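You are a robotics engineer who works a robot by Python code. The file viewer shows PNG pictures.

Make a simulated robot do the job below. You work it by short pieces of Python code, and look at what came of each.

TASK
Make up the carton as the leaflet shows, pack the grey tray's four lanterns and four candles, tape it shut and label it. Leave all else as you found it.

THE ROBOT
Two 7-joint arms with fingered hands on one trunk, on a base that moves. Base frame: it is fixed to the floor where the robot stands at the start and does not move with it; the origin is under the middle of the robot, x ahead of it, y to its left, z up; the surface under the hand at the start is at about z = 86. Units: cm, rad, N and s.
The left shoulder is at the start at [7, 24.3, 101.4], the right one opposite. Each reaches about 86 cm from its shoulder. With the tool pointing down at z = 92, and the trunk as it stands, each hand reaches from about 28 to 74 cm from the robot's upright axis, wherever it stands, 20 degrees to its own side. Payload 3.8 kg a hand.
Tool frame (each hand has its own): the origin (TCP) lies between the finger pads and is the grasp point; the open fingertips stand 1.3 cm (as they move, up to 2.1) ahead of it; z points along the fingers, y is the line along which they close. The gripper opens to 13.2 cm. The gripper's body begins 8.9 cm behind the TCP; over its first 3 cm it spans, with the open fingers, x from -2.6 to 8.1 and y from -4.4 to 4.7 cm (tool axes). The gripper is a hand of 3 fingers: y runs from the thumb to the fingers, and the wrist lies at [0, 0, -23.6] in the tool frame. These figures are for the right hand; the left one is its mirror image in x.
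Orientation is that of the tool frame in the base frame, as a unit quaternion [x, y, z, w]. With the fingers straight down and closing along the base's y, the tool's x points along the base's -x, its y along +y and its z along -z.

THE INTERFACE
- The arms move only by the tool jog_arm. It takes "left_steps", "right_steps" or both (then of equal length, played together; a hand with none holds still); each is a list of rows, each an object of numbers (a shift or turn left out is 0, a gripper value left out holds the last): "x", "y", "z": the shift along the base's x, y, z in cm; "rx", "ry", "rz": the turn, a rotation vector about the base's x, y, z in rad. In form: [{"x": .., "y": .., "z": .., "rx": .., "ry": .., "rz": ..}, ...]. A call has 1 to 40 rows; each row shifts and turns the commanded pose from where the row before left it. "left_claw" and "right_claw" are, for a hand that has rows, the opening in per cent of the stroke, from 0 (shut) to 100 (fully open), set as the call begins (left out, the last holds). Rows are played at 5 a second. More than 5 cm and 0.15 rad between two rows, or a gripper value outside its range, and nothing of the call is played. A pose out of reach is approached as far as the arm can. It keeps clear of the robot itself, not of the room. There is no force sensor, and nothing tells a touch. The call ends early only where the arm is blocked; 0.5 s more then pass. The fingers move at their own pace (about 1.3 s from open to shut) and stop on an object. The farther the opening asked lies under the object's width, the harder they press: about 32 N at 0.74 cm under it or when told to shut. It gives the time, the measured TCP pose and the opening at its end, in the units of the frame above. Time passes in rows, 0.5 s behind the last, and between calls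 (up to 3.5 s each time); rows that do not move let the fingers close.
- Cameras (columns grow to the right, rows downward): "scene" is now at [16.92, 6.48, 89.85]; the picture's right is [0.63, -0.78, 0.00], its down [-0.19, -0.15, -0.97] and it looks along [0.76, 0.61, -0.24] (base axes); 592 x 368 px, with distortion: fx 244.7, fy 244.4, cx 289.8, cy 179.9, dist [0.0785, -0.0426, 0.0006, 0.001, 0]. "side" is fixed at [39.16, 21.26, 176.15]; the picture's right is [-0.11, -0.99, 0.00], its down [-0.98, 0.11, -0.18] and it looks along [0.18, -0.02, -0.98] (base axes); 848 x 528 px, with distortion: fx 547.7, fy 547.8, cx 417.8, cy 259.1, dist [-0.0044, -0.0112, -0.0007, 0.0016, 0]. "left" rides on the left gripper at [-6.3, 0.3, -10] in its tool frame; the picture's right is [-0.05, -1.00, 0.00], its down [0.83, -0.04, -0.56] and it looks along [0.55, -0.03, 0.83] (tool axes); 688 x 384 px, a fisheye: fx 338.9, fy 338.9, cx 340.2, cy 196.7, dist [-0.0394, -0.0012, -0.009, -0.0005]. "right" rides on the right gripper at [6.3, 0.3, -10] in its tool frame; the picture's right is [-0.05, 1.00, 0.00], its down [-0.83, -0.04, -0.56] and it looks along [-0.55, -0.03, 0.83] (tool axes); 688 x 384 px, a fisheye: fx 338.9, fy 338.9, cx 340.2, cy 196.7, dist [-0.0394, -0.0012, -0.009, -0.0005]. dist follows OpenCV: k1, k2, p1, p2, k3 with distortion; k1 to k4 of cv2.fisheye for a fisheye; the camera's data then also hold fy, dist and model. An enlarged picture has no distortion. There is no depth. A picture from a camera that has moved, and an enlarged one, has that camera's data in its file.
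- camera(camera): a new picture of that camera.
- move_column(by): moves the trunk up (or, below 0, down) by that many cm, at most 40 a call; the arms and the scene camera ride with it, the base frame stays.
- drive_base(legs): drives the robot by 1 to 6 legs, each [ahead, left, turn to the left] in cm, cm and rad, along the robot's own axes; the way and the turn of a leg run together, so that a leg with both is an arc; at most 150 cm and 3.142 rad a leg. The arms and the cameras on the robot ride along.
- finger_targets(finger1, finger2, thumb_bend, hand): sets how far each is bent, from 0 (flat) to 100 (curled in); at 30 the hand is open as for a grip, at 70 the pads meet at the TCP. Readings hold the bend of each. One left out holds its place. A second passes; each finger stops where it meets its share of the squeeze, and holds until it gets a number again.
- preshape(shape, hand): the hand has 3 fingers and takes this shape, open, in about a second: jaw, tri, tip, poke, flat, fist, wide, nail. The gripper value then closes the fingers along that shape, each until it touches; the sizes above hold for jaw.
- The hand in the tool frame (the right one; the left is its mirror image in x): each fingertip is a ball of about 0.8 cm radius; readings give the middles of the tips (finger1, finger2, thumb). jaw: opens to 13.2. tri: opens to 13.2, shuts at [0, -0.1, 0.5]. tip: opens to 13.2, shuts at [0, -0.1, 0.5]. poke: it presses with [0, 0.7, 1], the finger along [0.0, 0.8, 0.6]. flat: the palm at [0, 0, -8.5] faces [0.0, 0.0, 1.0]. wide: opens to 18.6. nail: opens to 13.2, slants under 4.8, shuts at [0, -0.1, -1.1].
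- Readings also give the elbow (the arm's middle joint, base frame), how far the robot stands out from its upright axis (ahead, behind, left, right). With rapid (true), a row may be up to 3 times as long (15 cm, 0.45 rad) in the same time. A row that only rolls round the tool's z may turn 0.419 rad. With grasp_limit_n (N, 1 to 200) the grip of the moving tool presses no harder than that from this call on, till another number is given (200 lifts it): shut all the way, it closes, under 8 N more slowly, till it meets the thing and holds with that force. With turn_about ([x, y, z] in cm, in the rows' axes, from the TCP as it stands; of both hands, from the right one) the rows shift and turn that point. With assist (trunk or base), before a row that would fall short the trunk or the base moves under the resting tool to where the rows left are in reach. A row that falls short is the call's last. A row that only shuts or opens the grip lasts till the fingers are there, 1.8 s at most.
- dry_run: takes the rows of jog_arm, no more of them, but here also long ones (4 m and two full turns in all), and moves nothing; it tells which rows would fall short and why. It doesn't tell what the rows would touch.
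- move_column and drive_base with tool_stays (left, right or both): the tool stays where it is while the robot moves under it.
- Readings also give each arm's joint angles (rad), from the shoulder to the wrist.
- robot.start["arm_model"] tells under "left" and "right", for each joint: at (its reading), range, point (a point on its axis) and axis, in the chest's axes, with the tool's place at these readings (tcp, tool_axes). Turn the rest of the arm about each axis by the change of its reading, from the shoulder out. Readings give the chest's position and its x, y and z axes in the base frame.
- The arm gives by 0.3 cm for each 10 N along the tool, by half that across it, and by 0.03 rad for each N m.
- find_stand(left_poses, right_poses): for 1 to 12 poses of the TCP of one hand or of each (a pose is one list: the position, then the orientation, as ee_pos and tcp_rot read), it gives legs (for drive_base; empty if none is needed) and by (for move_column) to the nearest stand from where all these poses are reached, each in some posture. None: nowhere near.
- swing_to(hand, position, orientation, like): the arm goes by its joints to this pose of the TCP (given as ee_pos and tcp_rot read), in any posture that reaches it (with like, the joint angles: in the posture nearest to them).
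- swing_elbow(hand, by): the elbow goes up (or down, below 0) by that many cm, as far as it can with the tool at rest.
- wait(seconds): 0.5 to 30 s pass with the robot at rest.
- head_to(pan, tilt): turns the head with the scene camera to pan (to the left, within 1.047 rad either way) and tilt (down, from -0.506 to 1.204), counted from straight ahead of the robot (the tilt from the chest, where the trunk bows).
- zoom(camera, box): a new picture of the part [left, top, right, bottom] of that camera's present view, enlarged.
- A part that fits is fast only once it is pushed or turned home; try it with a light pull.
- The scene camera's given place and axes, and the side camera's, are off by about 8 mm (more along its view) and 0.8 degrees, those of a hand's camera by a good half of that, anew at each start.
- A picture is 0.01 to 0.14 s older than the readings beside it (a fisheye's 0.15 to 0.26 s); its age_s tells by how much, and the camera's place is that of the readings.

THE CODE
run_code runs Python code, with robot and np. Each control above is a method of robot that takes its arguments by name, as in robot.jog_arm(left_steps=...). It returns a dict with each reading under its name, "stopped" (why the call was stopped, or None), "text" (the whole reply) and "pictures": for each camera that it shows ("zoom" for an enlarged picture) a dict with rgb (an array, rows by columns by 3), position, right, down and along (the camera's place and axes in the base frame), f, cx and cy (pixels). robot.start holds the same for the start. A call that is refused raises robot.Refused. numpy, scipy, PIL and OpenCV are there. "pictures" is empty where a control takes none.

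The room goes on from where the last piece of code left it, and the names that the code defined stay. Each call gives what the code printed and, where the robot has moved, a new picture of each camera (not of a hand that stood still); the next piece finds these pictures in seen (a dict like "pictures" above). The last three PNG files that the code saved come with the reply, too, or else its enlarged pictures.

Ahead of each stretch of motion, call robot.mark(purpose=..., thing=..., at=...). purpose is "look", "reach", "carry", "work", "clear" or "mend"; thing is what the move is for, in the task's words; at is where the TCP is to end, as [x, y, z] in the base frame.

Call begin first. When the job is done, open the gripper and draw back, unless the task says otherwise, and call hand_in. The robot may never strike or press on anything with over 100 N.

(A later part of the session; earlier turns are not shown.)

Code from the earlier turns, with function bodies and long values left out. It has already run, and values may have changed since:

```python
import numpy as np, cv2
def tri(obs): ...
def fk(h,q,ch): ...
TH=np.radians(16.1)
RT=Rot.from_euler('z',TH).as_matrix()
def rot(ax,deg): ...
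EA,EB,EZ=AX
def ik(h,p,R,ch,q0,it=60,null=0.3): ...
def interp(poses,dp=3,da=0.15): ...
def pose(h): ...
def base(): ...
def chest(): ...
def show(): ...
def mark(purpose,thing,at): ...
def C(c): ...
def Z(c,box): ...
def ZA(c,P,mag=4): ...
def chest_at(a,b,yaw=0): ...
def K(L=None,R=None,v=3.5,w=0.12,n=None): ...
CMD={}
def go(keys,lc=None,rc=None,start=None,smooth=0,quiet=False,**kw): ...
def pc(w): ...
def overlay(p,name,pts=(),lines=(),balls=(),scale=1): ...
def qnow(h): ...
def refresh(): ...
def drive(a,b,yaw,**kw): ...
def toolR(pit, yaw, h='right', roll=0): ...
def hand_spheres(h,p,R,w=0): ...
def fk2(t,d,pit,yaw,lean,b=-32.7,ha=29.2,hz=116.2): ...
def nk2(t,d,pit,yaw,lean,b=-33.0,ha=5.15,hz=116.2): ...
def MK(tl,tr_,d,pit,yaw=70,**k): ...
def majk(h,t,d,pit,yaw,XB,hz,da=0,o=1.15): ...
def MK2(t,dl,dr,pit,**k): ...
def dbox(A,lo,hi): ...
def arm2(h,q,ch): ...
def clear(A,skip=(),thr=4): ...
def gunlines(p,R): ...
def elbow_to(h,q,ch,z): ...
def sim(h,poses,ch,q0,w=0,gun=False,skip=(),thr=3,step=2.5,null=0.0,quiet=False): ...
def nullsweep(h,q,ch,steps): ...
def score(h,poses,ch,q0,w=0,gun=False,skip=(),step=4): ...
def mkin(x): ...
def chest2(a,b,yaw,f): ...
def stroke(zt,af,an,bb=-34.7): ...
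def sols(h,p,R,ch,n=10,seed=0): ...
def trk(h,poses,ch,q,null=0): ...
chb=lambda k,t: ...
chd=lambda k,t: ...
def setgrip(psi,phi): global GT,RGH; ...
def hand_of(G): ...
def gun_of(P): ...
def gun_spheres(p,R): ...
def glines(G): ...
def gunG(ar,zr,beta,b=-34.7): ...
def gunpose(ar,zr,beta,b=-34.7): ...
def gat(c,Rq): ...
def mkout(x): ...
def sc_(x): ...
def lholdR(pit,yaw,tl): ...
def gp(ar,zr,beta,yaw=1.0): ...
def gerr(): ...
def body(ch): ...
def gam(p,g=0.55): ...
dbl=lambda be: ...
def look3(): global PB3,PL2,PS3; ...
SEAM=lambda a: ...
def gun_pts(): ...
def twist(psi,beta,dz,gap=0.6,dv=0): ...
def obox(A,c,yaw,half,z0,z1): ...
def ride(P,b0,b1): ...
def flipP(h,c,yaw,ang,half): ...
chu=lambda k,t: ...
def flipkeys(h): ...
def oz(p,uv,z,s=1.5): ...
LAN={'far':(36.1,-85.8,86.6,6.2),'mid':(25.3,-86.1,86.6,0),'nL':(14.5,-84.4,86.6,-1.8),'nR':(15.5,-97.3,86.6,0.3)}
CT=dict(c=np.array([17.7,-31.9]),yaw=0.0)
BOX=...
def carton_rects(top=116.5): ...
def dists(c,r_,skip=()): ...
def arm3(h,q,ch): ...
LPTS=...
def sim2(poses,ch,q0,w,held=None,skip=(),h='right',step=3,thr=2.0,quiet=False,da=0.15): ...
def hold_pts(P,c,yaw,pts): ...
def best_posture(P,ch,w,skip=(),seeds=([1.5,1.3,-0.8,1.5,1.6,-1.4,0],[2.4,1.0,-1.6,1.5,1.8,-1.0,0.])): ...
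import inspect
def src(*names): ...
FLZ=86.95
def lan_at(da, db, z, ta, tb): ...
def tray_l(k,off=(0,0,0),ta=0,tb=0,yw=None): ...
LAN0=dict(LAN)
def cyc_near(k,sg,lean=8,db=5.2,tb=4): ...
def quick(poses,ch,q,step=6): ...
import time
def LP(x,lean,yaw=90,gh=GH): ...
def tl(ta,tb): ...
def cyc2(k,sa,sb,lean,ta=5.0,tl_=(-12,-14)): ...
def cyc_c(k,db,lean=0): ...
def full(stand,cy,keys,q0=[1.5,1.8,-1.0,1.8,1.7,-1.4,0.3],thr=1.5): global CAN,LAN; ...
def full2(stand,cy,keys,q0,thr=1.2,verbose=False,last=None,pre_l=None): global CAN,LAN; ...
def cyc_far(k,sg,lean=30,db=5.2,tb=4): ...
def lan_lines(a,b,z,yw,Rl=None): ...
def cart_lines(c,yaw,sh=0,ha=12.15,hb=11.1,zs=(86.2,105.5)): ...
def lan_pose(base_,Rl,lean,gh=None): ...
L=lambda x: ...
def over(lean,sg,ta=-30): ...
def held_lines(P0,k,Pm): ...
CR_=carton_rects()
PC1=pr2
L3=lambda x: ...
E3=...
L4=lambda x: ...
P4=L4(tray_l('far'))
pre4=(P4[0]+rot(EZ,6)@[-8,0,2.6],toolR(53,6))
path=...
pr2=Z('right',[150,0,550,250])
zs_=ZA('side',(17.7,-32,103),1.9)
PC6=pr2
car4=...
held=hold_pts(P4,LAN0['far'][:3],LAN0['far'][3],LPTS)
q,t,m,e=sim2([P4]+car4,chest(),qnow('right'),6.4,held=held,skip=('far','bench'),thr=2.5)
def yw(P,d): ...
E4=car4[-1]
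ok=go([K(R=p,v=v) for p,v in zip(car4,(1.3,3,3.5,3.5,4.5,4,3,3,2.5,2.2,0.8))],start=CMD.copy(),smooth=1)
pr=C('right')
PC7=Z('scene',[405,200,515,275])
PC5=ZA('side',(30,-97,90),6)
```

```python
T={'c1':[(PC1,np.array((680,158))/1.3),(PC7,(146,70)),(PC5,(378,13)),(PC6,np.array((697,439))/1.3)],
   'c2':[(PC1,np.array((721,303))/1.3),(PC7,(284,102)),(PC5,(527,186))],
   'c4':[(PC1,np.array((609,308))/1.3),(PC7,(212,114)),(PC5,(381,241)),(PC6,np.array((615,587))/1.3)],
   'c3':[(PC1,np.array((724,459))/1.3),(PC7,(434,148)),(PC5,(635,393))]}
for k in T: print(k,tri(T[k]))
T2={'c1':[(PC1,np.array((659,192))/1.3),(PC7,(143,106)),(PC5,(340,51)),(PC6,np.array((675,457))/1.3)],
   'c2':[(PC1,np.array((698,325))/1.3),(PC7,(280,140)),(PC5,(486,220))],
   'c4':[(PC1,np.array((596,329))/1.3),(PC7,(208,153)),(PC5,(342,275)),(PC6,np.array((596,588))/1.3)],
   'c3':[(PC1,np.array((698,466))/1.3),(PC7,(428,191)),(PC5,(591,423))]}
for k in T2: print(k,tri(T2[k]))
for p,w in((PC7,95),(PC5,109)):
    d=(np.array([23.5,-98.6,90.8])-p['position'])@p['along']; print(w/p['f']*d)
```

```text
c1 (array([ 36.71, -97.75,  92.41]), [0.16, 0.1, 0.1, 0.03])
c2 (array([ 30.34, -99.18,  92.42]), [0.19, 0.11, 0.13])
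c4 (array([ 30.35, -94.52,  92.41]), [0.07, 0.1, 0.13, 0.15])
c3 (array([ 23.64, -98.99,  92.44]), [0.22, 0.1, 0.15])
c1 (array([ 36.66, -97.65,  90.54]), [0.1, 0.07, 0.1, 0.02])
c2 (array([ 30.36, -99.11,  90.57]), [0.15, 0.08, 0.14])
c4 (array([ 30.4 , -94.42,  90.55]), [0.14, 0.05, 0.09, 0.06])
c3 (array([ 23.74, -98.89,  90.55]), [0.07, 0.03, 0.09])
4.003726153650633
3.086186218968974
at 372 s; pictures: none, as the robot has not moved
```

```python
CAN0={'c1':(36.6,-97.65,86.6),'c2':(30.3,-99.1,86.6),'c3':(23.7,-98.9,86.6),'c4':(30.35,-94.4,86.6)}; CAN=dict(CAN0)
_hs_old=hand_spheres
def hand_spheres(h,p,R,w=0):
    S=[s_ for s_ in _hs_old(h,p,R,w) if s_[2] not in('cam','hous')]; sx=1 if h=='right' else -1
    for c,r_ in [((x,0.3,z),1.05) for x in(6.4,7.2) for z in(-10.0,-11.3)]+[((5,0.3,-12),0.75),((3.7,0.3,-12.7),0.75)]:
        S.append((np.array(p)+R@(np.array(c)*[sx,1,1]),r_,'cam'))
    return S
import re
s_=inspect.getsource(dists).replace('d[:,2]-5.1','d[:,2]-3.95').replace('d[:,2]-7.3','d[:,2]-5.85').replace('d[:,2]-17.5','d[:,2]-17.3'); exec(s_)
CPTS=np.array([[1.52*np.cos(t),1.52*np.sin(t),z] for t in np.arange(8)*np.pi/4 for z in(0,3.95)])
GC=3.7
BG=-0.4; AS=0.0
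def slot(rho,zt,up=0):
    # camera (toward the robot) centred in the gap between the near lanterns; rho>0: wrist leans left
    Rc=rot(EZ,CT['yaw']); R=Rc@rot(EA,-rho)@toolR(90,180); cam_=Rc.T@R@np.array([6.8,0.3,-10.5])
    return np.r_[CT['c'],FLZ]+Rc@np.array([AS,BG-cam_[1],zt+up]),R
def cyc_c(k,rho,zt,yp=90,lean=0):
    a,b,z=CAN0[k]; Rp=rot(EB,-lean)@toolR(90,yp); P=(np.array([a,b,z+GC]),Rp); pre=(P[0]+[-0.6,0.2,4.3],Rp)
    T1=(np.array([15,-84,98.5]),tl(-14,0)@toolR(90,yp+15)); T2=(np.array([11,-56,121]),tl(-14,-14)@toolR(90,140)); T3=(np.array([15,-37,123.5]),tl(-8,-8)@toolR(90,168))
    S_=slot(rho,zt); U=slot(rho,11.5); U0=(np.r_[CT['c']+[0,-1],113],rot(EZ,CT['yaw'])@rot(EA,-rho*0.3)@toolR(90,180))
    car=[(P[0]+[-0.3,0,4.8],Rp),(P[0]+[-5,3,6.5],tl(-8,0)@Rp),T1,T2,T3,U0,U,S_]
    return pre,P,car,[U,U0,T3,T2,T1]
LANP=dict(LAN)
cy=[cyc_c('c3',-13,5.5),cyc_c('c4',25,4.8),cyc_c('c2',12,6.3),cyc_c('c1',0,6.4)]
for c in cy: print(c[2][-1][0]-np.r_[CT['c'],FLZ])
S1=base(); Q1=qnow('right')
for S2 in [(-27,-47,17),(-26,-48,22),(-28,-52,22),(-26,-52,15),(-25,-45,25)]:
    A1=cy[0][3][-1]; A0=ride(A1,S2,S1)
    out=[E4,(E4[0]+[-0.2,0.0,3.4],E4[1]),(E4[0]+[-2.0,1.0,9],rot(EA,2)@E4[1]),(np.array([18,-34,120.5]),toolR(62,6)),(np.array([12,-52,121]),toolR(62,25)),A0]
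    q,t,m,e=sim2(out,chest(),Q1,6,quiet=True,step=5,da=0.25)
    print(S2,A0[0],'elb',fk('right',q,chest_at(*S2))[2][3].round(),round(m,2),round(e,1))
    o,_=full2(S2,cy,['c3','c4','c2','c1'],q,last=A1,pre_l=LANP,thr=1.5); print('   '+'\n   '.join(o))
LAN=dict(LANP)
```

```text
[0.04 1.67 5.5 ]
[-0.11 -5.11  4.8 ]
[-0.06 -2.88  6.3 ]
[-0.02 -0.7   6.4 ]
(-27, -47, 17) [ -9.44 -88.93  98.5 ] elb [-14. -98. 132.] 0.05 0.0
   c3 m0.11 e0.0 z125/115 0.8 c2-f -3.2 wR-fore -2.3 wR-fore
   c4 m0.01 e0.0 z121/116 1.0 c1-f -3.5 wR-fore -3.0 wR-fore
   c2 m0.00 e0.1 z119/115 0.4 c1-f -3.3 wR-fore -2.5 wR-fore
   c1 m0.00 e22.8 z114/131 0.8 mid-f 1.0 mid-f
(-26, -48, 22) [-14.37 -89.03  98.5 ] elb [-14. -98. 132.] 0.05 0.0
   c3 m0.02 e0.0 z128/114 0.8 c2-f -3.2 wR-fore -2.5 wR-fore
   c4 m0.00 e0.0 z124/116 1.0 c1-f -3.3 wR-fore -2.9 wR-fore
   c2 m0.00 e0.0 z123/115 0.4 c1-f -3.2 wR-fore -2.4 wR-fore
   c1 m0.00 e18.1 z118/131 0.8 mid-f 1.0 mid-f
(-28, -52, 22) [-10.5 -86.8  98.5] elb [ -11. -102.  132.] 0.05 0.0
   c3 m0.06 e0.0 z127/115 0.8 c2-f -3.2 wR-fore -2.3 wR-fore
   c4 m0.00 e0.0 z122/116 1.0 c1-f -3.7 wR-fore -3.1 wR-fore
   c2 m0.00 e0.0 z121/115 0.4 c1-f -3.4 wR-fore -2.4 wR-fore
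   c1 m0.00 e24.4 z116/131 0.8 mid-f 1.0 mid-f
(-26, -52, 15) [ -6.28 -83.31  98.5 ] elb [ -11. -104.  130.] 0.05 0.0
   c3 m0.07 e0.0 z125/115 0.8 c2-f -3.2 wR-fore -2.2 wR-fore
   c4 m0.04 e0.0 z120/117 1.0 c1-f -4.0 wR-fore -2.8 wR-fore
   c2 m0.07 e0.0 z119/116 0.4 c1-f -3.4 wR-fore -1.9 wR-fore
   c1 m0.00 e29.2 z114/131 0.8 mid-f 1.0 mid-f
(-25, -45, 25) [-19.73 -91.53  98.5 ] elb [-16. -95. 132.] 0.05 0.0
   c3 m0.00 e0.0 z129/111 0.8 c2-f -3.2 wR-fore -3.1 wR-fore
   c4 m0.00 e0.0 z126/116 1.0 c1-f -3.3 wR-fore -2.9 wR-fore
   c2 m0.00 e0.0 z126/115 0.4 c1-f -3.2 wR-fore -2.6 wR-fore
   c1 m0.00 e0.0 z121/114 0.9 shelf-fore -3.4 wR-fore -2.4 wR-fore
at 372 s; pictures: none, as the robot has not moved
```

```python
def cyc_c(k,rho,zt,yp=90,lean=0,t2=(-14,-14),t3=(-8,-8),y1=15,y2=140,y3=168):
    a,b,z=CAN0[k]; Rp=rot(EB,-lean)@toolR(90,yp); P=(np.array([a,b,z+GC]),Rp); pre=(P[0]+[-0.6,0.2,4.3],Rp)
    T1=(np.array([15,-84,97.5]),tl(-14,0)@toolR(90,yp+y1)); T2=(np.array([11,-56,121]),tl(*t2)@toolR(90,y2)); T3=(np.array([15,-37,123]),tl(*t3)@toolR(90,y3))
    S_=slot(rho,zt); U=slot(rho,11.5); U0=(np.r_[CT['c']+[0,-1],113],rot(EZ,CT['yaw'])@rot(EA,-rho*0.3)@toolR(90,180))
    car=[(P[0]+[-0.3,0,4.8],Rp),(P[0]+[-5,3,5.5],tl(-8,0)@Rp),T1,T2,T3,U0,U,S_]
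    return pre,P,car,[U,U0,T3,T2,T1]
for S2 in [(-27,-47,17),(-25,-46,22)]:
  ch=chest_at(*S2)
  for t2,t3 in (((-14,-14),(-8,-8)),((-5,-5),(0,0)),((0,0),(0,6))):
    cy=[cyc_c(k,r_,z_,t2=t2,t3=t3) for k,r_,z_ in (('c3',-13,5.5),('c4',25,4.8),('c2',12,6.3),('c1',0,6.4))]
    A1=cy[0][3][-1]; A0=ride(A1,S2,S1)
    out=[E4,(E4[0]+[-0.2,0.0,3.4],E4[1]),(E4[0]+[-2.0,1.0,9],rot(EA,2)@E4[1]),(np.array([18,-34,120.5]),toolR(62,6)),(np.array([12,-52,121]),toolR(62,25)),A0]
    q,t,m,e=sim2(out,chest(),Q1,6,quiet=True,step=5,da=0.25)
    for nz in (0,6):
        qq=q if nz==0 else nullsweep('right',q,ch,nz)[-1]
        print(S2,t2,nz,qq.round(2),'elb',fk('right',qq,ch)[2][3].round())
        o,_=full2(S2,cy,['c3','c4','c2','c1'],qq,last=A1,pre_l=LANP,thr=0.9); print('   '+'\n   '.join(o))
LAN=dict(LANP)
```

```text
(-27, -47, 17) (-14, -14) 0 [ 1.27  2.18 -1.44  2.28  1.6  -0.98  0.48] elb [-14. -98. 131.]
   c3 m0.11 e0.0 z125/114 0.8 c2-f -3.2 wR-fore -2.4 wR-fore
   c4 m0.00 e0.0 z121/116 -3.5 wR-fore -3.0 wR-fore
   c2 m0.00 e24.1 z118/131 0.4 c1-f 0.6 nR-cam
   c1 m0.00 e22.7 z129/131 -0.6 shelf-fore -0.9 shelf-fore
(-27, -47, 17) (-14, -14) 6 [ 0.83  2.21 -1.07  2.27  1.69 -0.85  0.47] elb [-13. -97. 135.]
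   c3 m0.06 e0.0 z125/112 0.8 c2-f -3.2 wR-fore -2.9 wR-fore
   c4 m0.00 e27.4 z118/131 0.0 nL-cam 0.6 nR-cam
   c2 m0.00 e24.1 z129/131 0.4 shelf-fore 0.2 shelf-fore
   c1 m0.00 e22.7 z129/131 -0.6 shelf-fore -0.9 shelf-fore
(-27, -47, 17) (-5, -5) 0 [ 1.27  2.18 -1.44  2.28  1.6  -0.98  0.48] elb [-14. -98. 131.]
   c3 m0.00 e0.0 z125/114 0.8 c2-f -3.2 wR-fore -2.4 wR-fore
   c4 m0.00 e0.0 z121/117 -3.6 wR-fore -2.4 wR-fore
   c2 m0.00 e0.0 z121/118 0.4 c1-f -3.1 wR-fore -1.3 wR-fore
   c1 m0.00 e0.0 z117/117 -3.1 wR-fore -1.3 wR-fore
(-27, -47, 17) (-5, -5) 6 [ 0.83  2.21 -1.07  2.27  1.69 -0.85  0.47] elb [-13. -97. 135.]
   c3 m0.00 e0.0 z125/114 0.8 c2-f -3.2 wR-fore -2.4 wR-fore
   c4 m0.00 e0.0 z121/117 -3.6 wR-fore -2.4 wR-fore
   c2 m0.00 e0.0 z121/118 0.4 c1-f -3.1 wR-fore -1.3 wR-fore
   c1 m0.00 e0.0 z117/117 -3.1 wR-fore -1.3 wR-fore
(-27, -47, 17) (0, 0) 0 [ 1.27  2.18 -1.44  2.28  1.6  -0.98  0.48] elb [-14. -98. 131.]
   c3 m0.00 e0.0 z125/117 0.8 c2-f -3.2 wR-fore -1.7 wR-fore
   c4 m0.00 e0.0 z123/119 -3.8 wR-fore -1.5 wR-fore
   c2 m0.00 e0.0 z122/120 0.4 c1-f -2.3 wR-fore -0.3 wR-fore
   c1 m0.00 e0.0 z118/119 -2.5 wR-fore -0.5 wR-fore
(-27, -47, 17) (0, 0) 6 [ 0.83  2.21 -1.07  2.27  1.69 -0.85  0.47] elb [-13. -97. 135.]
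   c3 m0.00 e0.0 z125/117 0.8 c2-f -3.2 wR-fore -1.7 wR-fore
   c4 m0.00 e0.0 z123/119 -3.8 wR-fore -1.5 wR-fore
   c2 m0.00 e0.0 z122/120 0.4 c1-f -2.3 wR-fore -0.3 wR-fore
   c1 m0.00 e0.0 z118/119 -2.5 wR-fore -0.5 wR-fore
(-25, -46, 22) (-14, -14) 0 [ 1.31  2.4  -1.58  2.36  1.61 -0.92  0.41] elb [-14. -96. 133.]
   c3 m0.01 e0.0 z128/112 0.8 c2-f -3.2 wR-fore -2.9 wR-fore
   c4 m0.00 e19.4 z124/131 0.0 nL-cam 0.6 nR-cam
   c2 m0.00 e16.5 z128/131 0.4 c1-f -1.3 shelf-fore
   c1 m0.00 e16.5 z114/131 0.8 mid-f
(-25, -46, 22) (-14, -14) 6 [ 0.86  2.43 -1.28  2.36  1.73 -0.7   0.38] elb [-13. -93. 138.]
   c3 m0.00 e0.0 z128/111 0.8 c2-f -3.2 wR-fore -3.1 wR-fore
   c4 m0.00 e19.4 z124/131 0.0 nL-cam 0.6 nR-cam
   c2 m0.00 e16.5 z128/131 0.4 c1-f -1.3 shelf-fore
   c1 m0.00 e16.5 z114/131 0.8 mid-f
(-25, -46, 22) (-5, -5) 0 [ 1.31  2.4  -1.58  2.36  1.61 -0.92  0.41] elb [-14. -96. 133.]
   c3 m0.00 e0.0 z128/114 0.8 c2-f -3.2 wR-fore -2.4 wR-fore
   c4 m0.00 e0.0 z125/117 -3.4 wR-fore -2.4 wR-fore
   c2 m0.00 e0.0 z125/117 0.4 c1-f -3.1 wR-fore -1.4 wR-fore
   c1 m0.00 e0.0 z121/116 -3.2 wR-fore -1.4 wR-fore
(-25, -46, 22) (-5, -5) 6 [ 0.86  2.43 -1.28  2.36  1.73 -0.7   0.38] elb [-13. -93. 138.]
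   c3 m0.00 e0.0 z128/114 0.8 c2-f -3.2 wR-fore -2.4 wR-fore
   c4 m0.00 e0.0 z125/117 -3.4 wR-fore -2.4 wR-fore
   c2 m0.00 e0.0 z125/117 0.4 c1-f -3.1 wR-fore -1.4 wR-fore
   c1 m0.00 e0.0 z121/116 -3.2 wR-fore -1.4 wR-fore
(-25, -46, 22) (0, 0) 0 [ 1.31  2.4  -1.58  2.36  1.61 -0.92  0.41] elb [-14. -96. 133.]
   c3 m0.00 e0.0 z128/117 0.8 c2-f -3.2 wR-fore -1.7 wR-fore
   c4 m0.00 e0.0 z126/119 -3.6 wR-fore -1.4 wR-fore
   c2 m0.00 e0.0 z125/120 0.4 c1-f -2.3 wR-fore -0.4 wR-fore
   c1 m0.00 e0.0 z122/119 -2.5 wR-fore -0.5 wR-fore
(-25, -46, 22) (0, 0) 6 [ 0.86  2.43 -1.28  2.36  1.73 -0.7   0.38] elb [-13. -93. 138.]
   c3 m0.00 e0.0 z128/117 0.8 c2-f -3.2 wR-fore -1.7 wR-fore
   c4 m0.00 e0.0 z126/119 -3.6 wR-fore -1.4 wR-fore
   c2 m0.00 e0.0 z125/120 0.4 c1-f -2.3 wR-fore -0.4 wR-fore
   c1 m0.00 e0.0 z122/119 -2.5 wR-fore -0.5 wR-fore
at 372 s; pictures: none, as the robot has not moved
```

```python
for S2 in [(-27,-47,17),(-28,-50,20)]:
  ch=chest_at(*S2)
  for t2,t3 in (((-14,-14),(-8,-8)),((-5,-5),(0,0))):
    cy=[cyc_c(k,r_,z_,t2=t2,t3=t3) for k,r_,z_ in (('c3',-10,6.0),('c4',25,4.8),('c2',12,6.3),('c1',0,6.4))]
    A1=cy[0][3][-1]
    q=ik('right',*A1,ch,[1.27,2.18,-1.44,2.28,1.6,-0.98,0.48],it=30,null=0)[0]
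    for nz in (-6,-10,-14):
        qq=nullsweep('right',q,ch,nz)[-1]
        print(S2,t2,nz,qq.round(2),'elb',fk('right',qq,ch)[2][3].round())
        o,_=full2(S2,cy,['c3','c4','c2','c1'],qq,last=A1,pre_l=LANP,thr=0.7); print('   '+'\n   '.join(o))
LAN=dict(LANP)
```

```text
(-27, -47, 17) (-14, -14) -6 [ 1.71  2.2  -1.82  2.29  1.53 -1.1   0.47] elb [ -15. -100.  128.]
   c3 m0.10 e0.0 z126/117 -3.8 wR-fore -1.6 wR-fore
   c4 m0.06 e0.0 z122/117 -3.6 wR-fore -2.3 wR-fore
   c2 m0.06 e0.0 z120/116 0.4 c1-f -3.3 wR-fore -1.9 wR-fore
   c1 m0.00 e22.7 z116/131 
(-27, -47, 17) (-14, -14) -10 [ 2.01  2.23 -2.06  2.28  1.47 -1.2   0.47] elb [ -15. -100.  126.]
   c3 m0.10 e0.0 z126/117 -3.8 wR-fore -1.4 wR-fore
   c4 m0.09 e0.0 z122/118 -3.7 wR-fore -2.0 wR-fore
   c2 m0.09 e0.0 z121/117 0.4 c1-f -3.2 wR-fore -1.5 wR-fore
   c1 m0.02 e0.0 z116/114 -3.4 wR-fore -2.3 wR-fore
(-27, -47, 17) (-14, -14) -14 [ 2.31  2.3  -2.28  2.27  1.42 -1.32  0.45] elb [ -16. -100.  122.]
   c3 m0.10 e0.0 z126/118 -3.7 wR-fore -1.3 wR-fore
   c4 m0.10 e0.0 z122/118 -3.7 wR-fore -1.8 wR-fore
   c2 m0.11 e0.0 z121/118 0.4 c1-f -3.0 wR-fore -1.3 wR-fore
   c1 m0.05 e0.0 z116/115 -3.3 wR-fore -2.0 wR-fore
(-27, -47, 17) (-5, -5) -6 [ 1.71  2.2  -1.82  2.29  1.53 -1.1   0.47] elb [ -15. -100.  128.]
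   c3 m0.03 e0.0 z126/116 -3.8 wR-fore -1.8 wR-fore
   c4 m0.00 e0.0 z122/117 -3.6 wR-fore -2.4 wR-fore
   c2 m0.00 e0.0 z121/118 0.4 c1-f -3.1 wR-fore -1.3 wR-fore
   c1 m0.00 e0.0 z117/117 -3.1 wR-fore -1.3 wR-fore
(-27, -47, 17) (-5, -5) -10 [ 2.01  2.23 -2.06  2.28  1.47 -1.2   0.47] elb [ -15. -100.  126.]
   c3 m0.05 e0.0 z126/117 -3.8 wR-fore -1.6 wR-fore
   c4 m0.00 e0.0 z122/117 -3.6 wR-fore -2.4 wR-fore
   c2 m0.00 e0.0 z121/118 0.4 c1-f -3.1 wR-fore -1.3 wR-fore
   c1 m0.00 e0.0 z117/117 -3.1 wR-fore -1.3 wR-fore
(-27, -47, 17) (-5, -5) -14 [ 2.31  2.3  -2.28  2.27  1.42 -1.32  0.45] elb [ -16. -100.  122.]
   c3 m0.06 e0.0 z126/117 -3.8 wR-fore -1.5 wR-fore
   c4 m0.02 e0.0 z122/117 -3.7 wR-fore -2.2 wR-fore
   c2 m0.00 e0.0 z121/118 0.4 c1-f -3.1 wR-fore -1.3 wR-fore
   c1 m0.00 e0.0 z117/117 -3.1 wR-fore -1.3 wR-fore
(-28, -50, 20) (-14, -14) -6 [ 1.71  2.2  -1.81  2.34  1.5  -1.12  0.58] elb [ -13. -102.  128.]
   c3 m0.08 e0.0 z126/117 -3.9 wR-fore -1.6 wR-fore
   c4 m0.05 e0.0 z123/117 -3.7 wR-fore -2.5 wR-fore
   c2 m0.06 e0.0 z122/116 0.4 c1-f -3.3 wR-fore -1.8 wR-fore
   c1 m0.00 e0.0 z116/114 -3.4 wR-fore -2.4 wR-fore
(-28, -50, 20) (-14, -14) -10 [ 2.01  2.23 -2.05  2.33  1.45 -1.21  0.57] elb [ -14. -102.  126.]
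   c3 m0.08 e0.0 z126/117 -3.8 wR-fore -1.5 wR-fore
   c4 m0.08 e0.0 z123/118 -3.8 wR-fore -2.2 wR-fore
   c2 m0.08 e0.0 z122/117 0.4 c1-f -3.2 wR-fore -1.5 wR-fore
   c1 m0.03 e0.0 z117/115 -3.4 wR-fore -2.1 wR-fore
(-28, -50, 20) (-14, -14) -14 [ 2.3   2.3  -2.27  2.32  1.4  -1.34  0.55] elb [ -14. -103.  122.]
   c3 m0.08 e0.0 z126/118 -3.7 wR-fore -1.4 wR-fore
   c4 m0.08 e0.0 z123/118 -3.8 wR-fore -2.1 wR-fore
   c2 m0.08 e0.0 z122/118 0.4 c1-f -3.1 wR-fore -1.3 wR-fore
   c1 m0.07 e0.0 z117/115 -3.4 wR-fore -1.9 wR-fore
(-28, -50, 20) (-5, -5) -6 [ 1.71  2.2  -1.81  2.34  1.5  -1.12  0.58] elb [ -13. -102.  128.]
   c3 m0.02 e0.0 z126/116 -3.9 wR-fore -1.8 wR-fore
   c4 m0.00 e0.0 z122/117 -3.7 wR-fore -2.5 wR-fore
   c2 m0.00 e0.0 z122/118 0.4 c1-f -3.1 wR-fore -1.3 wR-fore
   c1 m0.00 e0.0 z118/117 -3.1 wR-fore -1.3 wR-fore
(-28, -50, 20) (-5, -5) -10 [ 2.01  2.23 -2.05  2.33  1.45 -1.21  0.57] elb [ -14. -102.  126.]
   c3 m0.04 e0.0 z126/117 -3.9 wR-fore -1.6 wR-fore
   c4 m0.00 e0.0 z123/117 -3.7 wR-fore -2.5 wR-fore
   c2 m0.00 e0.0 z122/118 0.4 c1-f -3.1 wR-fore -1.3 wR-fore
   c1 m0.00 e0.0 z118/117 -3.1 wR-fore -1.3 wR-fore
(-28, -50, 20) (-5, -5) -14 [ 2.3   2.3  -2.27  2.32  1.4  -1.34  0.55] elb [ -14. -103.  122.]
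   c3 m0.06 e0.0 z126/117 -3.8 wR-fore -1.5 wR-fore
   c4 m0.01 e0.0 z123/117 -3.8 wR-fore -2.4 wR-fore
   c2 m0.00 e0.0 z122/118 0.4 c1-f -3.1 wR-fore -1.3 wR-fore
   c1 m0.00 e0.0 z118/117 -3.1 wR-fore -1.3 wR-fore
at 372 s; pictures: none, as the robot has not moved
```

```python
S2=(-27,-47,17); ch=chest_at(*S2)
def vias(x):
    T1=(np.array([x[0],x[1],x[2]]),tl(x[3],x[4])@toolR(90,x[5])); T2=(np.array([x[6],x[7],x[8]]),tl(x[9],x[10])@toolR(90,x[11])); T3=(np.array([x[12],x[13],x[14]]),tl(x[15],x[16])@toolR(90,x[17]))
    return [T1,T2,T3]
T0=lambda yp:(np.array([14,-88,96.5]),tl(-12,0)@toolR(90,yp))
def trial(x,yp,q0):
    S_=slot(0,6.4); U=slot(0,14)
    q,mm,me=quick([T0(yp)]+vias(x)+[U,S_],ch,q0,step=7)
    S=arm3('right',q,ch); d=dists(np.array([s[0] for s in S]),np.array([s[1] for s in S])); return min(d[k].min() for k in('wR','wN')),mm,me,q
for yp in (90,130,180):
    a,b,z=CAN0['c1']; P=(np.array([a,b,z+GC]),toolR(90,yp))
    q=ik('right',*P,ch,[1.53,1.26,-2.3,0.53,2.58,-1.26,-0.87+(150-yp)/57],it=40,null=0)[0]
    for zt in (116,122):
        qq=elbow_to('right',q,ch,zt); q0,t,m,e=sim2([P,(P[0]+[-0.3,0,4.8],P[1]),T0(yp)],ch,qq,3,skip=('c1','c2','c3','c4'),quiet=True,step=4)
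        for x in ([8,-78,112,-10,-10,yp,9,-55,123,-10,-10,(yp+180)/2,15,-37,123,-5,-5,175],[2,-82,120,-10,0,yp,6,-58,127,-5,-5,yp,15,-37,123,0,0,175],[2,-82,120,-10,0,180,6,-58,127,-5,-5,180,15,-37,123,0,0,180]):
            c,mm,me,qe=trial(x,yp,q0); print(yp,zt,'tray %.1f %s m%.2f'%(t[0],t[1],m),q0.round(1),'-> clr %.1f m%.2f e%.1f'%(c,mm,me),fk('right',qe,ch)[2][3].round())
```

```text
90 116 tray 3.4 shelf m0.24 [ 0.6  2.3 -1.   2.2  1.9 -0.7  0.5] -> clr 11.4 m0.00 e22.0 [  6. -82. 132.]
90 116 tray 3.4 shelf m0.24 [ 0.6  2.3 -1.   2.2  1.9 -0.7  0.5] -> clr 11.4 m0.00 e18.2 [  6. -82. 132.]
90 116 tray 3.4 shelf m0.24 [ 0.6  2.3 -1.   2.2  1.9 -0.7  0.5] -> clr 11.6 m0.00 e22.9 [  6. -82. 131.]
90 122 tray -0.8 shelf m0.00 [ 2.4  2.4 -2.3  2.2  1.4 -1.4  0.5] -> clr 0.9 m0.13 e0.0 [ 12. -59. 130.]
90 122 tray -0.8 shelf m0.00 [ 2.4  2.4 -2.3  2.2  1.4 -1.4  0.5] -> clr -2.8 m0.00 e0.0 [ 14. -62. 118.]
90 122 tray -0.8 shelf m0.00 [ 2.4  2.4 -2.3  2.2  1.4 -1.4  0.5] -> clr -1.5 m0.00 e0.0 [ 14. -61. 123.]
130 116 tray 3.4 shelf m0.24 [ 0.6  2.3 -1.   2.2  1.9 -0.7 -0.2] -> clr 11.4 m0.00 e22.7 [  6. -82. 132.]
130 116 tray 3.4 shelf m0.24 [ 0.6  2.3 -1.   2.2  1.9 -0.7 -0.2] -> clr 11.6 m0.00 e23.2 [  6. -82. 131.]
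130 116 tray 3.4 shelf m0.24 [ 0.6  2.3 -1.   2.2  1.9 -0.7 -0.2] -> clr 11.6 m0.00 e22.9 [  6. -82. 131.]
130 122 tray -0.8 shelf m0.00 [ 2.4  2.4 -2.3  2.2  1.4 -1.4 -0.2] -> clr 1.1 m0.13 e0.0 [ 11. -58. 130.]
130 122 tray -0.8 shelf m0.00 [ 2.4  2.4 -2.3  2.2  1.4 -1.4 -0.2] -> clr -2.3 m0.00 e0.0 [ 14. -62. 120.]
130 122 tray -0.8 shelf m0.00 [ 2.4  2.4 -2.3  2.2  1.4 -1.4 -0.2] -> clr -1.5 m0.00 e0.0 [ 14. -61. 122.]
180 116 tray 2.6 stands m0.24 [ 0.6  2.3 -1.   2.2  1.9 -0.7 -1.1] -> clr 11.5 m0.00 e22.8 [  6. -82. 131.]
180 116 tray 2.6 stands m0.24 [ 0.6  2.3 -1.   2.2  1.9 -0.7 -1.1] -> clr 11.6 m0.00 e23.0 [  6. -82. 131.]
180 116 tray 2.6 stands m0.24 [ 0.6  2.3 -1.   2.2  1.9 -0.7 -1.1] -> clr 11.6 m0.00 e22.9 [  6. -82. 131.]
180 122 tray -0.8 shelf m0.00 [ 2.4  2.4 -2.3  2.2  1.4 -1.4 -1. ] -> clr 1.4 m0.13 e0.0 [ 11. -58. 131.]
180 122 tray -0.8 shelf m0.00 [ 2.4  2.4 -2.3  2.2  1.4 -1.4 -1. ] -> clr -1.5 m0.00 e0.0 [ 14. -61. 123.]
180 122 tray -0.8 shelf m0.00 [ 2.4  2.4 -2.3  2.2  1.4 -1.4 -1. ] -> clr -1.5 m0.00 e0.0 [ 14. -61. 122.]
at 372 s; pictures: none, as the robot has not moved
```

```python
def cyc_c(k,rho,zt,x,yp=90):
    a,b,z=CAN0[k]; Rp=toolR(90,yp); P=(np.array([a,b,z+GC]),Rp); pre=(P[0]+[0,0.5,4.3],Rp)
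    S_=slot(rho,zt); U=slot(rho,11.5); U0=(np.r_[CT['c']+[0,-1],113],rot(EZ,CT['yaw'])@rot(EA,-rho*0.3)@toolR(90,180))
    V=vias(x); car=[(P[0]+[0,0.3,4.6],Rp)]+V+[U0,U,S_]
    return pre,P,car,[U,U0]+V[::-1]
def one(S2,x,yp,sw,verbose=False,keys=(('c4',25,4.8),('c1',0,6.4))):
    ch=chest_at(*S2); cy=[cyc_c(k,r_,z_,x,yp) for k,r_,z_ in keys]
    q=ik('right',*cy[0][1],ch,[1.8,1.5,-2.3,1.0,2.3,-1.2,-0.8+(150-yp)/57],it=40,null=0)[0]; q=elbow_to('right',q,ch,sw)
    o,q=full2(S2,cy,[k[0] for k in keys],q,last=cy[0][0],pre_l=LANP,thr=0.9,verbose=verbose); return o
for S2 in [(-27,-47,17),(-28,-52,20)]:
  for x in ([30,-74,97,0,0,120,25,-56,119,-8,-8,150,19,-40,123,-8,-8,172],[28,-72,97,0,-12,110,22,-54,121,-12,-14,140,17,-38,123,-8,-8,172],[24,-70,99,-8,-15,110,15,-54,121,-12,-14,140,16,-38,123,-8,-8,172]):
    for sw in (121,124,127):
        print(S2,x[:3],sw,one(S2,x,90,sw))
LAN=dict(LANP)
```

```text
(-27, -47, 17) [30, -74, 97] 121 ['c4 m0.06 e0.0 z120/117 -3.6 wR-fore -2.4 wR-fore', 'c1 m0.12 e0.0 z116/117 0.7 c2-f -3.1 wR-fore -1.4 shelf-fore']
(-27, -47, 17) [30, -74, 97] 124 ['c4 m0.11 e0.0 z122/119 -3.8 wR-fore -2.1 shelf-fore', 'c1 m0.19 e0.0 z117/119 0.7 c2-f -2.6 wR-fore -2.0 shelf-fore']
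(-27, -47, 17) [30, -74, 97] 127 ['c4 m0.14 e0.0 z122/119 -3.7 wR-fore -2.2 shelf-fore', 'c1 m0.23 e0.0 z117/120 0.7 c2-f -2.3 wR-fore -2.2 shelf-fore']
(-27, -47, 17) [28, -72, 97] 121 ['c4 m0.06 e0.0 z120/117 -3.6 wR-fore -2.3 wR-fore', 'c1 m0.13 e0.0 z116/117 0.7 c2-f -3.1 wR-fore -1.4 shelf-fore']
(-27, -47, 17) [28, -72, 97] 124 ['c4 m0.12 e0.0 z122/119 -3.8 wR-fore -2.0 shelf-fore', 'c1 m0.20 e0.0 z117/118 0.7 c2-f -2.7 wR-fore -1.9 shelf-fore']
(-27, -47, 17) [28, -72, 97] 127 ['c4 m0.14 e0.0 z122/119 -3.7 wR-fore -2.1 shelf-fore', 'c1 m0.23 e0.0 z117/119 0.7 c2-f -2.4 wR-fore -2.1 shelf-fore']
(-27, -47, 17) [24, -70, 99] 121 ['c4 m0.06 e0.0 z120/117 -3.6 wR-fore -2.4 wR-fore', 'c1 m0.10 e0.0 z116/116 0.7 c2-f -3.3 wR-fore -1.6 wR-fore']
(-27, -47, 17) [24, -70, 99] 124 ['c4 m0.10 e0.0 z122/118 -3.7 wR-fore -1.8 wR-fore', 'c1 m0.17 e0.0 z117/118 0.7 c2-f -2.9 wR-fore -0.9 wR-fore']
(-27, -47, 17) [24, -70, 99] 127 ['c4 m0.13 e0.0 z122/119 -3.8 wR-fore -1.5 wR-fore', 'c1 m0.20 e0.0 z117/119 0.7 c2-f -2.6 wR-fore -0.6 wR-fore']
(-28, -52, 20) [30, -74, 97] 121 ['c4 m0.04 e0.0 z121/116 -3.9 wR-fore -2.8 wR-fore', 'c1 m0.11 e0.0 z117/116 0.7 c2-f -3.3 wR-fore -2.5 shelf-fore']
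(-28, -52, 20) [30, -74, 97] 124 ['c4 m0.09 e0.0 z122/118 -4.0 wR-fore -2.5 shelf-fore', 'c1 m0.19 e0.0 z118/118 0.7 c2-f -2.8 wR-fore -2.5 shelf-fore']
(-28, -52, 20) [30, -74, 97] 127 ['c4 m0.12 e0.0 z123/118 -4.1 wR-fore -3.0 shelf-fore', 'c1 m0.23 e0.0 z119/119 0.7 c2-f -3.0 shelf-fore -3.0 shelf-fore']
(-28, -52, 20) [28, -72, 97] 121 ['c4 m0.05 e0.0 z121/117 -3.9 wR-fore -2.7 wR-fore', 'c1 m0.12 e0.0 z117/117 0.7 c2-f -3.2 wR-fore -2.1 shelf-fore']
(-28, -52, 20) [28, -72, 97] 124 ['c4 m0.09 e0.0 z122/118 -4.0 wR-fore -2.1 shelf-fore', 'c1 m0.19 e0.0 z118/118 0.7 c2-f -2.7 wR-fore -2.1 shelf-fore']
(-28, -52, 20) [28, -72, 97] 127 ['c4 m0.12 e0.0 z123/118 -4.1 wR-fore -2.5 shelf-fore', 'c1 m0.24 e0.0 z119/119 0.7 c2-f -2.5 shelf-fore -2.5 shelf-fore']
(-28, -52, 20) [24, -70, 99] 121 ['c4 m0.04 e0.0 z121/117 -3.9 wR-fore -2.8 wR-fore', 'c1 m0.10 e0.0 z117/116 0.7 c2-f -3.3 wR-fore -1.5 wR-fore']
(-28, -52, 20) [24, -70, 99] 124 ['c4 m0.09 e0.0 z122/118 -4.0 wR-fore -2.2 wR-fore', 'c1 m0.18 e0.0 z118/118 0.7 c2-f -2.9 wR-fore -0.9 wR-fore']
(-28, -52, 20) [24, -70, 99] 127 ['c4 m0.11 e0.0 z123/118 -4.1 wR-fore -1.9 wR-fore', 'c1 m0.22 e0.0 z119/119 0.7 c2-f -2.6 wR-fore -0.5 wR-fore']
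at 372 s; pictures: none, as the robot has not moved
```

```python
def armclr(q,ch):
    pts=fk('right',q,ch)[2]; t=np.linspace(0,1,9)[:,None]; c=np.vstack([pts[5]+(pts[3]-pts[5])*t]); r_=3.9+0.9*t[:,0]**2
    lo,hi=BOX['shelf']; ds=(np.linalg.norm(np.maximum(0,np.maximum(np.array(lo)-c,c-np.array(hi))),axis=1)-r_).min(); dw=9
    t=np.linspace(0,0.7,12)[:,None]; c=pts[5]+(pts[3]-pts[5])*t
    for k in('wR','wN'):
        p0,u,v=CR_[k]; d=c-p0; s_=np.clip(d@u/(u@u),0,1); tt=np.clip(d@v/(v@v),0,1); dw=min(dw,(np.linalg.norm(d-s_[:,None]*u-tt[:,None]*v,axis=1)-4.1).min())
    return ds,dw
def run(poses,ch,q,step=5):
    ds=dw=mm=9; me=0
    for p,R in interp(poses,dp=step,da=0.25)[1:]:
        q,e,m=ik('right',p,R,ch,q,it=3,null=0); a_,b_=armclr(q,ch); ds=min(ds,a_); dw=min(dw,b_); mm=min(mm,m); me=max(me,e)
    return q,ds,dw,mm,me
def vias4(x): return [(np.array(x[i:i+3]),tl(x[i+3],x[i+4])@toolR(90,x[i+5])) for i in(0,6,12,18)]
def ev(x,full_=False):
    S2=x[24:27]; ch=chest_at(*S2); V=vias4(x); yp=90
    q=ik('right',*V[0],ch,[x[27],2.2,-2.3,2.2,1.4,-1.3,0.4],it=12,null=0)[0]; q0=q
    out=[]
    for k,rho,zt in (('c1',0,6.4),):
        a,b,z=CAN0[k]; P=(np.array([a,b,z+GC]),toolR(90,yp))
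        r1=run([V[0],(P[0]+[-0.5,0.3,4.3],P[1]),P],ch,q0)
        r2=run(V+[slot(rho,14),slot(rho,zt)],ch,q0)
    sc=min(r1[1],r2[1],r2[2],2.5)+min(min(r1[3],r2[3]),0.12)*10-3*max(r1[4],r2[4],0.1)
    return (sc,r1,r2,q0) if full_ else sc
x0=np.array([14,-88,96.5,-12,0,90, 8,-78,112,-10,-10,90, 9,-55,123,-10,-10,135, 15,-37,123,-5,-5,175, -27,-47,17, 2.3],float)
lo_=np.array([8,-96,94,-30,-15,70, 2,-85,104,-25,-25,70, 4,-62,121,-25,-25,90, 13,-38,122.5,-15,-15,160, -30,-56,8, 1.6]); hi_=np.array([20,-80,100,0,15,130, 14,-68,118,5,10,170, 18,-50,128,5,10,180, 19,-32,126,5,10,185, -25,-40,26, 2.9])
rg=np.random.default_rng(0); t0=time.time(); best=(ev(x0),x0); print(best[0]); n=0
while time.time()-t0<45:
    x=np.clip(best[1]+rg.normal(size=28)*(hi_-lo_)*0.12*(rg.random(28)<0.4),lo_,hi_); s=ev(x); n+=1
    if s>best[0]: best=(s,x)
sc,r1,r2,q0=ev(best[1],True); print(n,sc,best[1].round(1).tolist()); print(q0.round(2),r1,r2)
```

```text
-0.635225794996171
284 1.8483071864433664 [16.7, -84.2, 94.0, -5.9, 10.2, 86.2, 12.4, -81.4, 107.6, -11.5, 7.8, 110.8, 12.4, -57.3, 125.3, -10.0, -14.1, 171.2, 19.0, -34.7, 122.6, -3.2, -15.0, 178.6, -26.7, -47.3, 13.5, 1.9]
[ 2.07  1.82 -2.27  2.14  1.46 -1.19  0.97] (array([ 1.41,  1.08, -2.05,  0.27,  2.44, -1.37, -0.38]), np.float64(0.9483071864433663), 9, np.float64(0.2343053659756794), np.float64(0.06170393700307318)) (array([ 2.05,  0.38, -1.95,  1.36,  2.13, -1.06, -0.17]), np.float64(4.377784869726996), np.float64(0.9952909150762501), np.float64(0.1795266638646109), np.float64(7.477198604701384e-05))
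at 372 s; pictures: none, as the robot has not moved
```

```python
def slotL(zt,up=0):
    Rc=rot(EZ,CT['yaw']); return np.r_[CT['c'],FLZ]+Rc@np.array([-0.3,3.7,zt+up]),Rc@rot(EB,3)@toolR(90,180)
SEQ=[('c3',lambda up:slot(25,5.2,up)),('c4',lambda up:slot(12,6.4,up)),('c2',lambda up:slot(-2,6.6,up)),('c1',lambda up:slotL(8.4,up))]
def ev2(x,full_=False,q0=None):
    S2=x[24:27]; ch=chest_at(*S2); V=vias4(x); yp=90
    q=ik('right',*V[0],ch,[x[27],2.0,-2.3,2.2,1.4,-1.3,0.7],it=12,null=0)[0] if q0 is None else q0; qs=q; R_=[]
    for k,f in (SEQ if full_ else [SEQ[0],SEQ[2],SEQ[3]]):
        a,b,z=CAN0[k]; P=(np.array([a,b,z+GC]),toolR(90,yp)); up=(P[0]+[-0.5,0.3,4.4],P[1])
        r1=run([V[0],up,P],ch,q,6); r2=run(V+[f(8),f(0)],ch,q,6); R_.append((r1,r2))
    sc=min(min(r1[1],r2[1],r2[2],2.5) for r1,r2 in R_)+min(min(min(r1[3],r2[3]) for r1,r2 in R_),0.12)*10-3*max(max(r1[4],r2[4],0.1) for r1,r2 in R_)
    return (sc,R_,qs) if full_ else sc
t0=time.time(); best=(ev2(best[1]),best[1]); print(best[0]); n=0
while time.time()-t0<80:
    x=np.clip(best[1]+rg.normal(size=28)*(hi_-lo_)*0.1*(rg.random(28)<0.35),lo_,hi_); s=ev2(x); n+=1
    if s>best[0]: best=(s,x)
sc,R_,q0=ev2(best[1],True); print(n,sc,best[1].round(1).tolist()); print(q0.round(2))
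for r1,r2 in R_: print(np.round(r1[1:],2),np.round(r2[1:],2),r2[0].round(2))
```

```text
1.4053131354126498
215 2.1073680667992507 [20.0, -84.9, 94.0, 0.0, 12.4, 70.0, 12.9, -79.4, 104.5, -11.0, 3.8, 170.0, 11.8, -51.4, 123.0, -5.9, -18.4, 180.0, 17.8, -33.7, 123.0, 2.1, -15.0, 180.5, -25.7, -45.1, 13.9, 1.8]
[ 1.93  1.75 -2.13  1.95  1.58 -1.26  1.09]
[3.45 9.   0.35 0.  ] [3.75 1.35 0.15 0.  ] [ 2.04  0.24 -2.03  1.24  2.14 -1.43 -0.16]
[1.26 9.   0.44 0.  ] [3.75 2.11 0.15 0.  ] [ 2.07  0.37 -1.97  1.38  2.12 -1.23 -0.13]
[1.62 9.   0.43 0.01] [3.75 1.21 0.15 0.  ] [ 2.06  0.48 -1.94  1.51  2.08 -0.99 -0.1 ]
[1.22 9.   0.25 0.06] [3.75 3.77 0.15 0.  ] [ 2.05  0.35 -1.89  1.28  2.19 -1.14 -0.2 ]
at 372 s; pictures: none, as the robot has not moved
```

```python
xb=best[1].copy(); xb[3:6]=[-2,8,88]; xb[11]=160
print(ev2(xb))
S2=tuple(xb[24:27]); ch2=chest_at(*S2); V=vias4(xb); qV=ev2(xb,True)[2]; print(qV.round(2),fk('right',qV,ch2)[2][3])
A1=(V[0][0]+[-2,0,3],V[0][1]); qA=ik('right',*A1,ch2,qV,it=10,null=0)[0]; print('want',qA.round(2),fk('right',qA,ch2)[2][3])
A0=ride(A1,S2,S1); print(A0[0])
base_out=[E4,(E4[0]+[-0.2,0.0,3.4],E4[1]),(E4[0]+[-2.0,1.0,9],rot(EA,2)@E4[1])]
for mid_ in ([(np.array([18,-34,120.5]),toolR(62,6)),(np.array([12,-52,121]),toolR(62,25))],
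             [(np.array([18,-34,120.5]),toolR(70,2)),(np.array([13,-52,121]),toolR(75,5)),(np.array([5,-72,106]),toolR(85,15))],
             [(np.array([18,-34,120.5]),toolR(72,0)),(np.array([15,-50,121]),toolR(80,-5)),(np.array([10,-62,104]),toolR(90,-5))],
             [(np.array([18,-34,120.5]),toolR(72,0)),(np.array([15,-50,121]),toolR(80,10)),(np.array([10,-62,104]),toolR(90,40))]):
    q,t,m,e=sim2(base_out+mid_+[A0],chest(),Q1,6,quiet=True,step=4,da=0.2,skip=('far','mid'))
    sc,R_,_=ev2(xb,True,q0=ik('right',*V[0],ch2,q,it=10,null=0)[0])
    print(q.round(2),fk('right',q,ch2)[2][3].round(1),t,round(m,2),round(e,1),'score %.1f'%sc,[(round(r1[1],1),round(r2[2],1)) for r1,r2 in R_])
```

```text
2.0397936213100802
[ 1.93  1.81 -2.13  1.95  1.61 -1.2   0.72] [ -4.63 -95.23 129.24]
want [ 2.    1.91 -2.09  2.03  1.61 -1.32  0.72] [ -7.33 -96.38 129.  ]
[ -6.29 -91.    97.  ]
Traceback (most recent call last):
  File "code210", line 11, in <module>
    q,t,m,e=sim2(base_out+mid_+[A0],chest(),Q1,6,quiet=True,step=4,da=0.2,skip=('far','mid'))
                                    ~~~~~^^
  File "code12", line 14, in chest
    c=chest_of(st); return Tb(c[0]),RT.T@c[1]
                           ~~^^^^^^
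  File "code9", line 5, in Tb
    def Tb(p): return (np.array(p,float)-T0)@RT     # base -> bench
                       ~~~~~~~~~~~~~~~~~^~~
TypeError: unsupported operand type(s) for -: 'float' and 'function'
at 372 s; pictures: none, as the robot has not moved
```

```python
import linecache
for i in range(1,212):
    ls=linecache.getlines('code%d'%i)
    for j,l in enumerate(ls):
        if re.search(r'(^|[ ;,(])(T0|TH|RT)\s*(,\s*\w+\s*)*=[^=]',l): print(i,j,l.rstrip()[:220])
print(RT,TH)
```

```text
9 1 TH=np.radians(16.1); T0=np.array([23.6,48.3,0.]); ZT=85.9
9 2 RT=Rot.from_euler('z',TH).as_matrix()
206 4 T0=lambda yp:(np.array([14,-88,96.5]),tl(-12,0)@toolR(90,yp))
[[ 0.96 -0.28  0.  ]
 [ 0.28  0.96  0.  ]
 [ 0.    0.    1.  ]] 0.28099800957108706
at 372 s; pictures: none, as the robot has not moved
```

```python
T0=np.array([23.6,48.3,0.])
print(base(),pose('right')[0])
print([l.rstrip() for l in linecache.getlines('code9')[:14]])
for mid_ in ([(np.array([18,-34,120.5]),toolR(62,6)),(np.array([12,-52,121]),toolR(62,25))],
             [(np.array([18,-34,120.5]),toolR(70,2)),(np.array([13,-52,121]),toolR(75,5)),(np.array([5,-72,106]),toolR(85,15))],
             [(np.array([18,-34,120.5]),toolR(72,0)),(np.array([15,-50,121]),toolR(80,-5)),(np.array([10,-62,104]),toolR(90,-5))],
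             [(np.array([18,-34,120.5]),toolR(72,0)),(np.array([15,-50,121]),toolR(80,10)),(np.array([10,-62,104]),toolR(90,40))]):
    q,t,m,e=sim2(base_out+mid_+[A0],chest(),Q1,6,quiet=True,step=4,da=0.2,skip=('far','mid'))
    sc,R_,_=ev2(xb,True,q0=ik('right',*V[0],ch2,q,it=10,null=0)[0])
    print(q.round(2),fk('right',q,ch2)[2][3].round(1),t,round(m,2),round(e,1),'score %.1f'%sc,[(round(r1[1],1),round(r2[2],1)) for r1,r2 in R_])
```

```text
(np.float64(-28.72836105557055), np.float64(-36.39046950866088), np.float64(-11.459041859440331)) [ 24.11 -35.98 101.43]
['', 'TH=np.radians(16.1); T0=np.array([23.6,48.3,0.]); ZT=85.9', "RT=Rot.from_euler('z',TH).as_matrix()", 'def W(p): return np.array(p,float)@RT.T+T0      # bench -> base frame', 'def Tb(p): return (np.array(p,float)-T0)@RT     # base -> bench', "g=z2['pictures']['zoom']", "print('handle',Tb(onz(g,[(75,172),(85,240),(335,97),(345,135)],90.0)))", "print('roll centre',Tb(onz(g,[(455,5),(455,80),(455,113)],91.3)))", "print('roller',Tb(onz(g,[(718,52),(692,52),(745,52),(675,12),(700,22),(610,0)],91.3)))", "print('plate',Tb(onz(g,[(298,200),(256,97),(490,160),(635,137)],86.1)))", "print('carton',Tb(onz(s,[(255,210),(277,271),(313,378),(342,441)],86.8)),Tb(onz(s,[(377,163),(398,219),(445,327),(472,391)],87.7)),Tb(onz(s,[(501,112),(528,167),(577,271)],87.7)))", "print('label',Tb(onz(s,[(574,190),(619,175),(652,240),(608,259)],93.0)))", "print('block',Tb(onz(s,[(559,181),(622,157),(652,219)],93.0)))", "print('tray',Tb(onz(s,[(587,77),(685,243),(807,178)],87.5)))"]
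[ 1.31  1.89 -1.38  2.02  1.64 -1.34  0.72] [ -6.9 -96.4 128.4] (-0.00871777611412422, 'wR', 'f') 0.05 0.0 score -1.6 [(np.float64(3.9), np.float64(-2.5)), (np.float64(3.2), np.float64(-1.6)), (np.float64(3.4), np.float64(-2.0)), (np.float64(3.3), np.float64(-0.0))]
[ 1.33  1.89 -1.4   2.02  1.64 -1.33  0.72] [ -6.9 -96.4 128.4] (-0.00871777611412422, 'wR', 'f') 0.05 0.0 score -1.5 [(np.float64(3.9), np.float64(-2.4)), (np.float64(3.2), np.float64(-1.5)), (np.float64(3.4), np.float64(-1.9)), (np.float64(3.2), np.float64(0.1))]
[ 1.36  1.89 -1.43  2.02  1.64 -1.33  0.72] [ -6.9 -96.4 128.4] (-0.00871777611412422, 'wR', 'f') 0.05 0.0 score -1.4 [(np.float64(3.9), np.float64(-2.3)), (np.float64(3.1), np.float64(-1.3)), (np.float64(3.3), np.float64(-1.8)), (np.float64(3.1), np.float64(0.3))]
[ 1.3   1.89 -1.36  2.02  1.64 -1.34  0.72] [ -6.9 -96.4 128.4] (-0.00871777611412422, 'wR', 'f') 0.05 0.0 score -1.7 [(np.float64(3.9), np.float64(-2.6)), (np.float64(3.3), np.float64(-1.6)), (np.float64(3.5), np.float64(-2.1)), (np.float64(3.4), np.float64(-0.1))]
at 372 s; pictures: none, as the robot has not moved
```

```python
mid_=[(np.array([18,-34,120.5]),toolR(68,4)),(np.array([13,-52,121]),toolR(70,20)),(np.array([5,-72,107]),toolR(82,45))]
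q,t,m,e=sim2(base_out+mid_+[A0],chest(),qnow('right'),7,quiet=False,step=4,da=0.2,skip=('far','mid'))
mark('clear','lantern',mid_[0][0])
ok=go([K(R=base_out[1],v=1.4),K(R=base_out[2],v=3),K(R=mid_[0],v=4)],start=CMD.copy())
refresh(); PIN=C('right')
if ok:
    mark('reach','candle',A1[0])
    ok=go([K(R=mid_[1],v=4.5,w=0.14),K(R=mid_[2],v=4.5,w=0.14),K(R=A0,v=4,w=0.14)],rc=pc(4.8),start=CMD.copy(),smooth=1)
if ok: drive(*S2)
show(); refresh()
allL=lambda:sum([lan_lines(*LAN[k]) for k in LAN],[])
zs_=ZA('side',(17.7,-32,103),1.9); overlay(zs_,'c.png',lines=allL()+cart_lines(CT['c'],CT['yaw'],0,11.85,10.75,(86.95,105.5,116.5)),scale=1.5)
overlay(PIN,'b.png',lines=allL()+cart_lines(CT['c'],CT['yaw'],0,11.85,10.75,(86.95,105.5)),scale=2)
```

```text
r [ 24. -36. 105.] q [ 1.99  0.4  -1.51  1.49  1.33 -1.29  2.95] err 0.0 marg 0.05 elb [ -0. -62. 130.] {'wR': (-0.1, 'f')}
r [ 22.2 -35.  110.6] q [ 2.06  0.44 -1.43  1.52  1.41 -1.35  2.94] err 0.0 marg 0.05 elb [ -1. -62. 132.] {'wR': (0.4, 'f')}
r [ 18.  -34.  120.5] q [ 2.19  0.45 -1.28  1.35  1.72 -1.55  2.7 ] err 0.0 marg 0.14 elb [ -3. -61. 137.] {'wR': (1.3, 'f')}
r [ 13 -52 121] q [ 1.99  1.02 -1.15  1.79  1.84 -1.56  2.3 ] err 0.0 marg 0.35 elb [-10. -79. 135.] {}
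r [  5 -72 107] q [ 1.56  1.53 -1.16  2.    1.88 -1.49  1.43] err 0.0 marg 0.46 elb [-23. -90. 128.] {}
r [ -6.3 -91.   97. ] q [ 1.27  1.89 -1.34  2.02  1.64 -1.34  0.72] err 0.0 marg 0.47 elb [-34. -91. 128.] {}
right err [-0.38  0.09  0.05] 0.4 deg
settled left [-0.21 -0.02  0.13]
settled right [ 0.32 -0.27  0.09]
right err [-0.53  0.28  0.16] 0.3 deg
base [-25.77 -44.52  14.5 ]
left [  3.4    1.54 103.25] z [ 0.65 -0.68 -0.34] y [0.73 0.69 0.  ] w 13.15 q [ 0.14  0.78  0.6   1.78  1.9  -1.57  0.64] elb [-33.46   3.06  96.53]
right [ 18.01 -83.89  97.16] z [ 0.03 -0.14 -0.99] y [ 1.   -0.03  0.04] w 4.8 q [ 1.21  1.9  -1.27  2.04  1.64 -1.34  0.74] elb [ -7.1  -95.71 128.59]
base [-25.77 -44.52  14.5 ] trunk [-48.2, -0.1] t 380.1
at 380 s; pictures: scene, right, left, side, c.png, b.png
```

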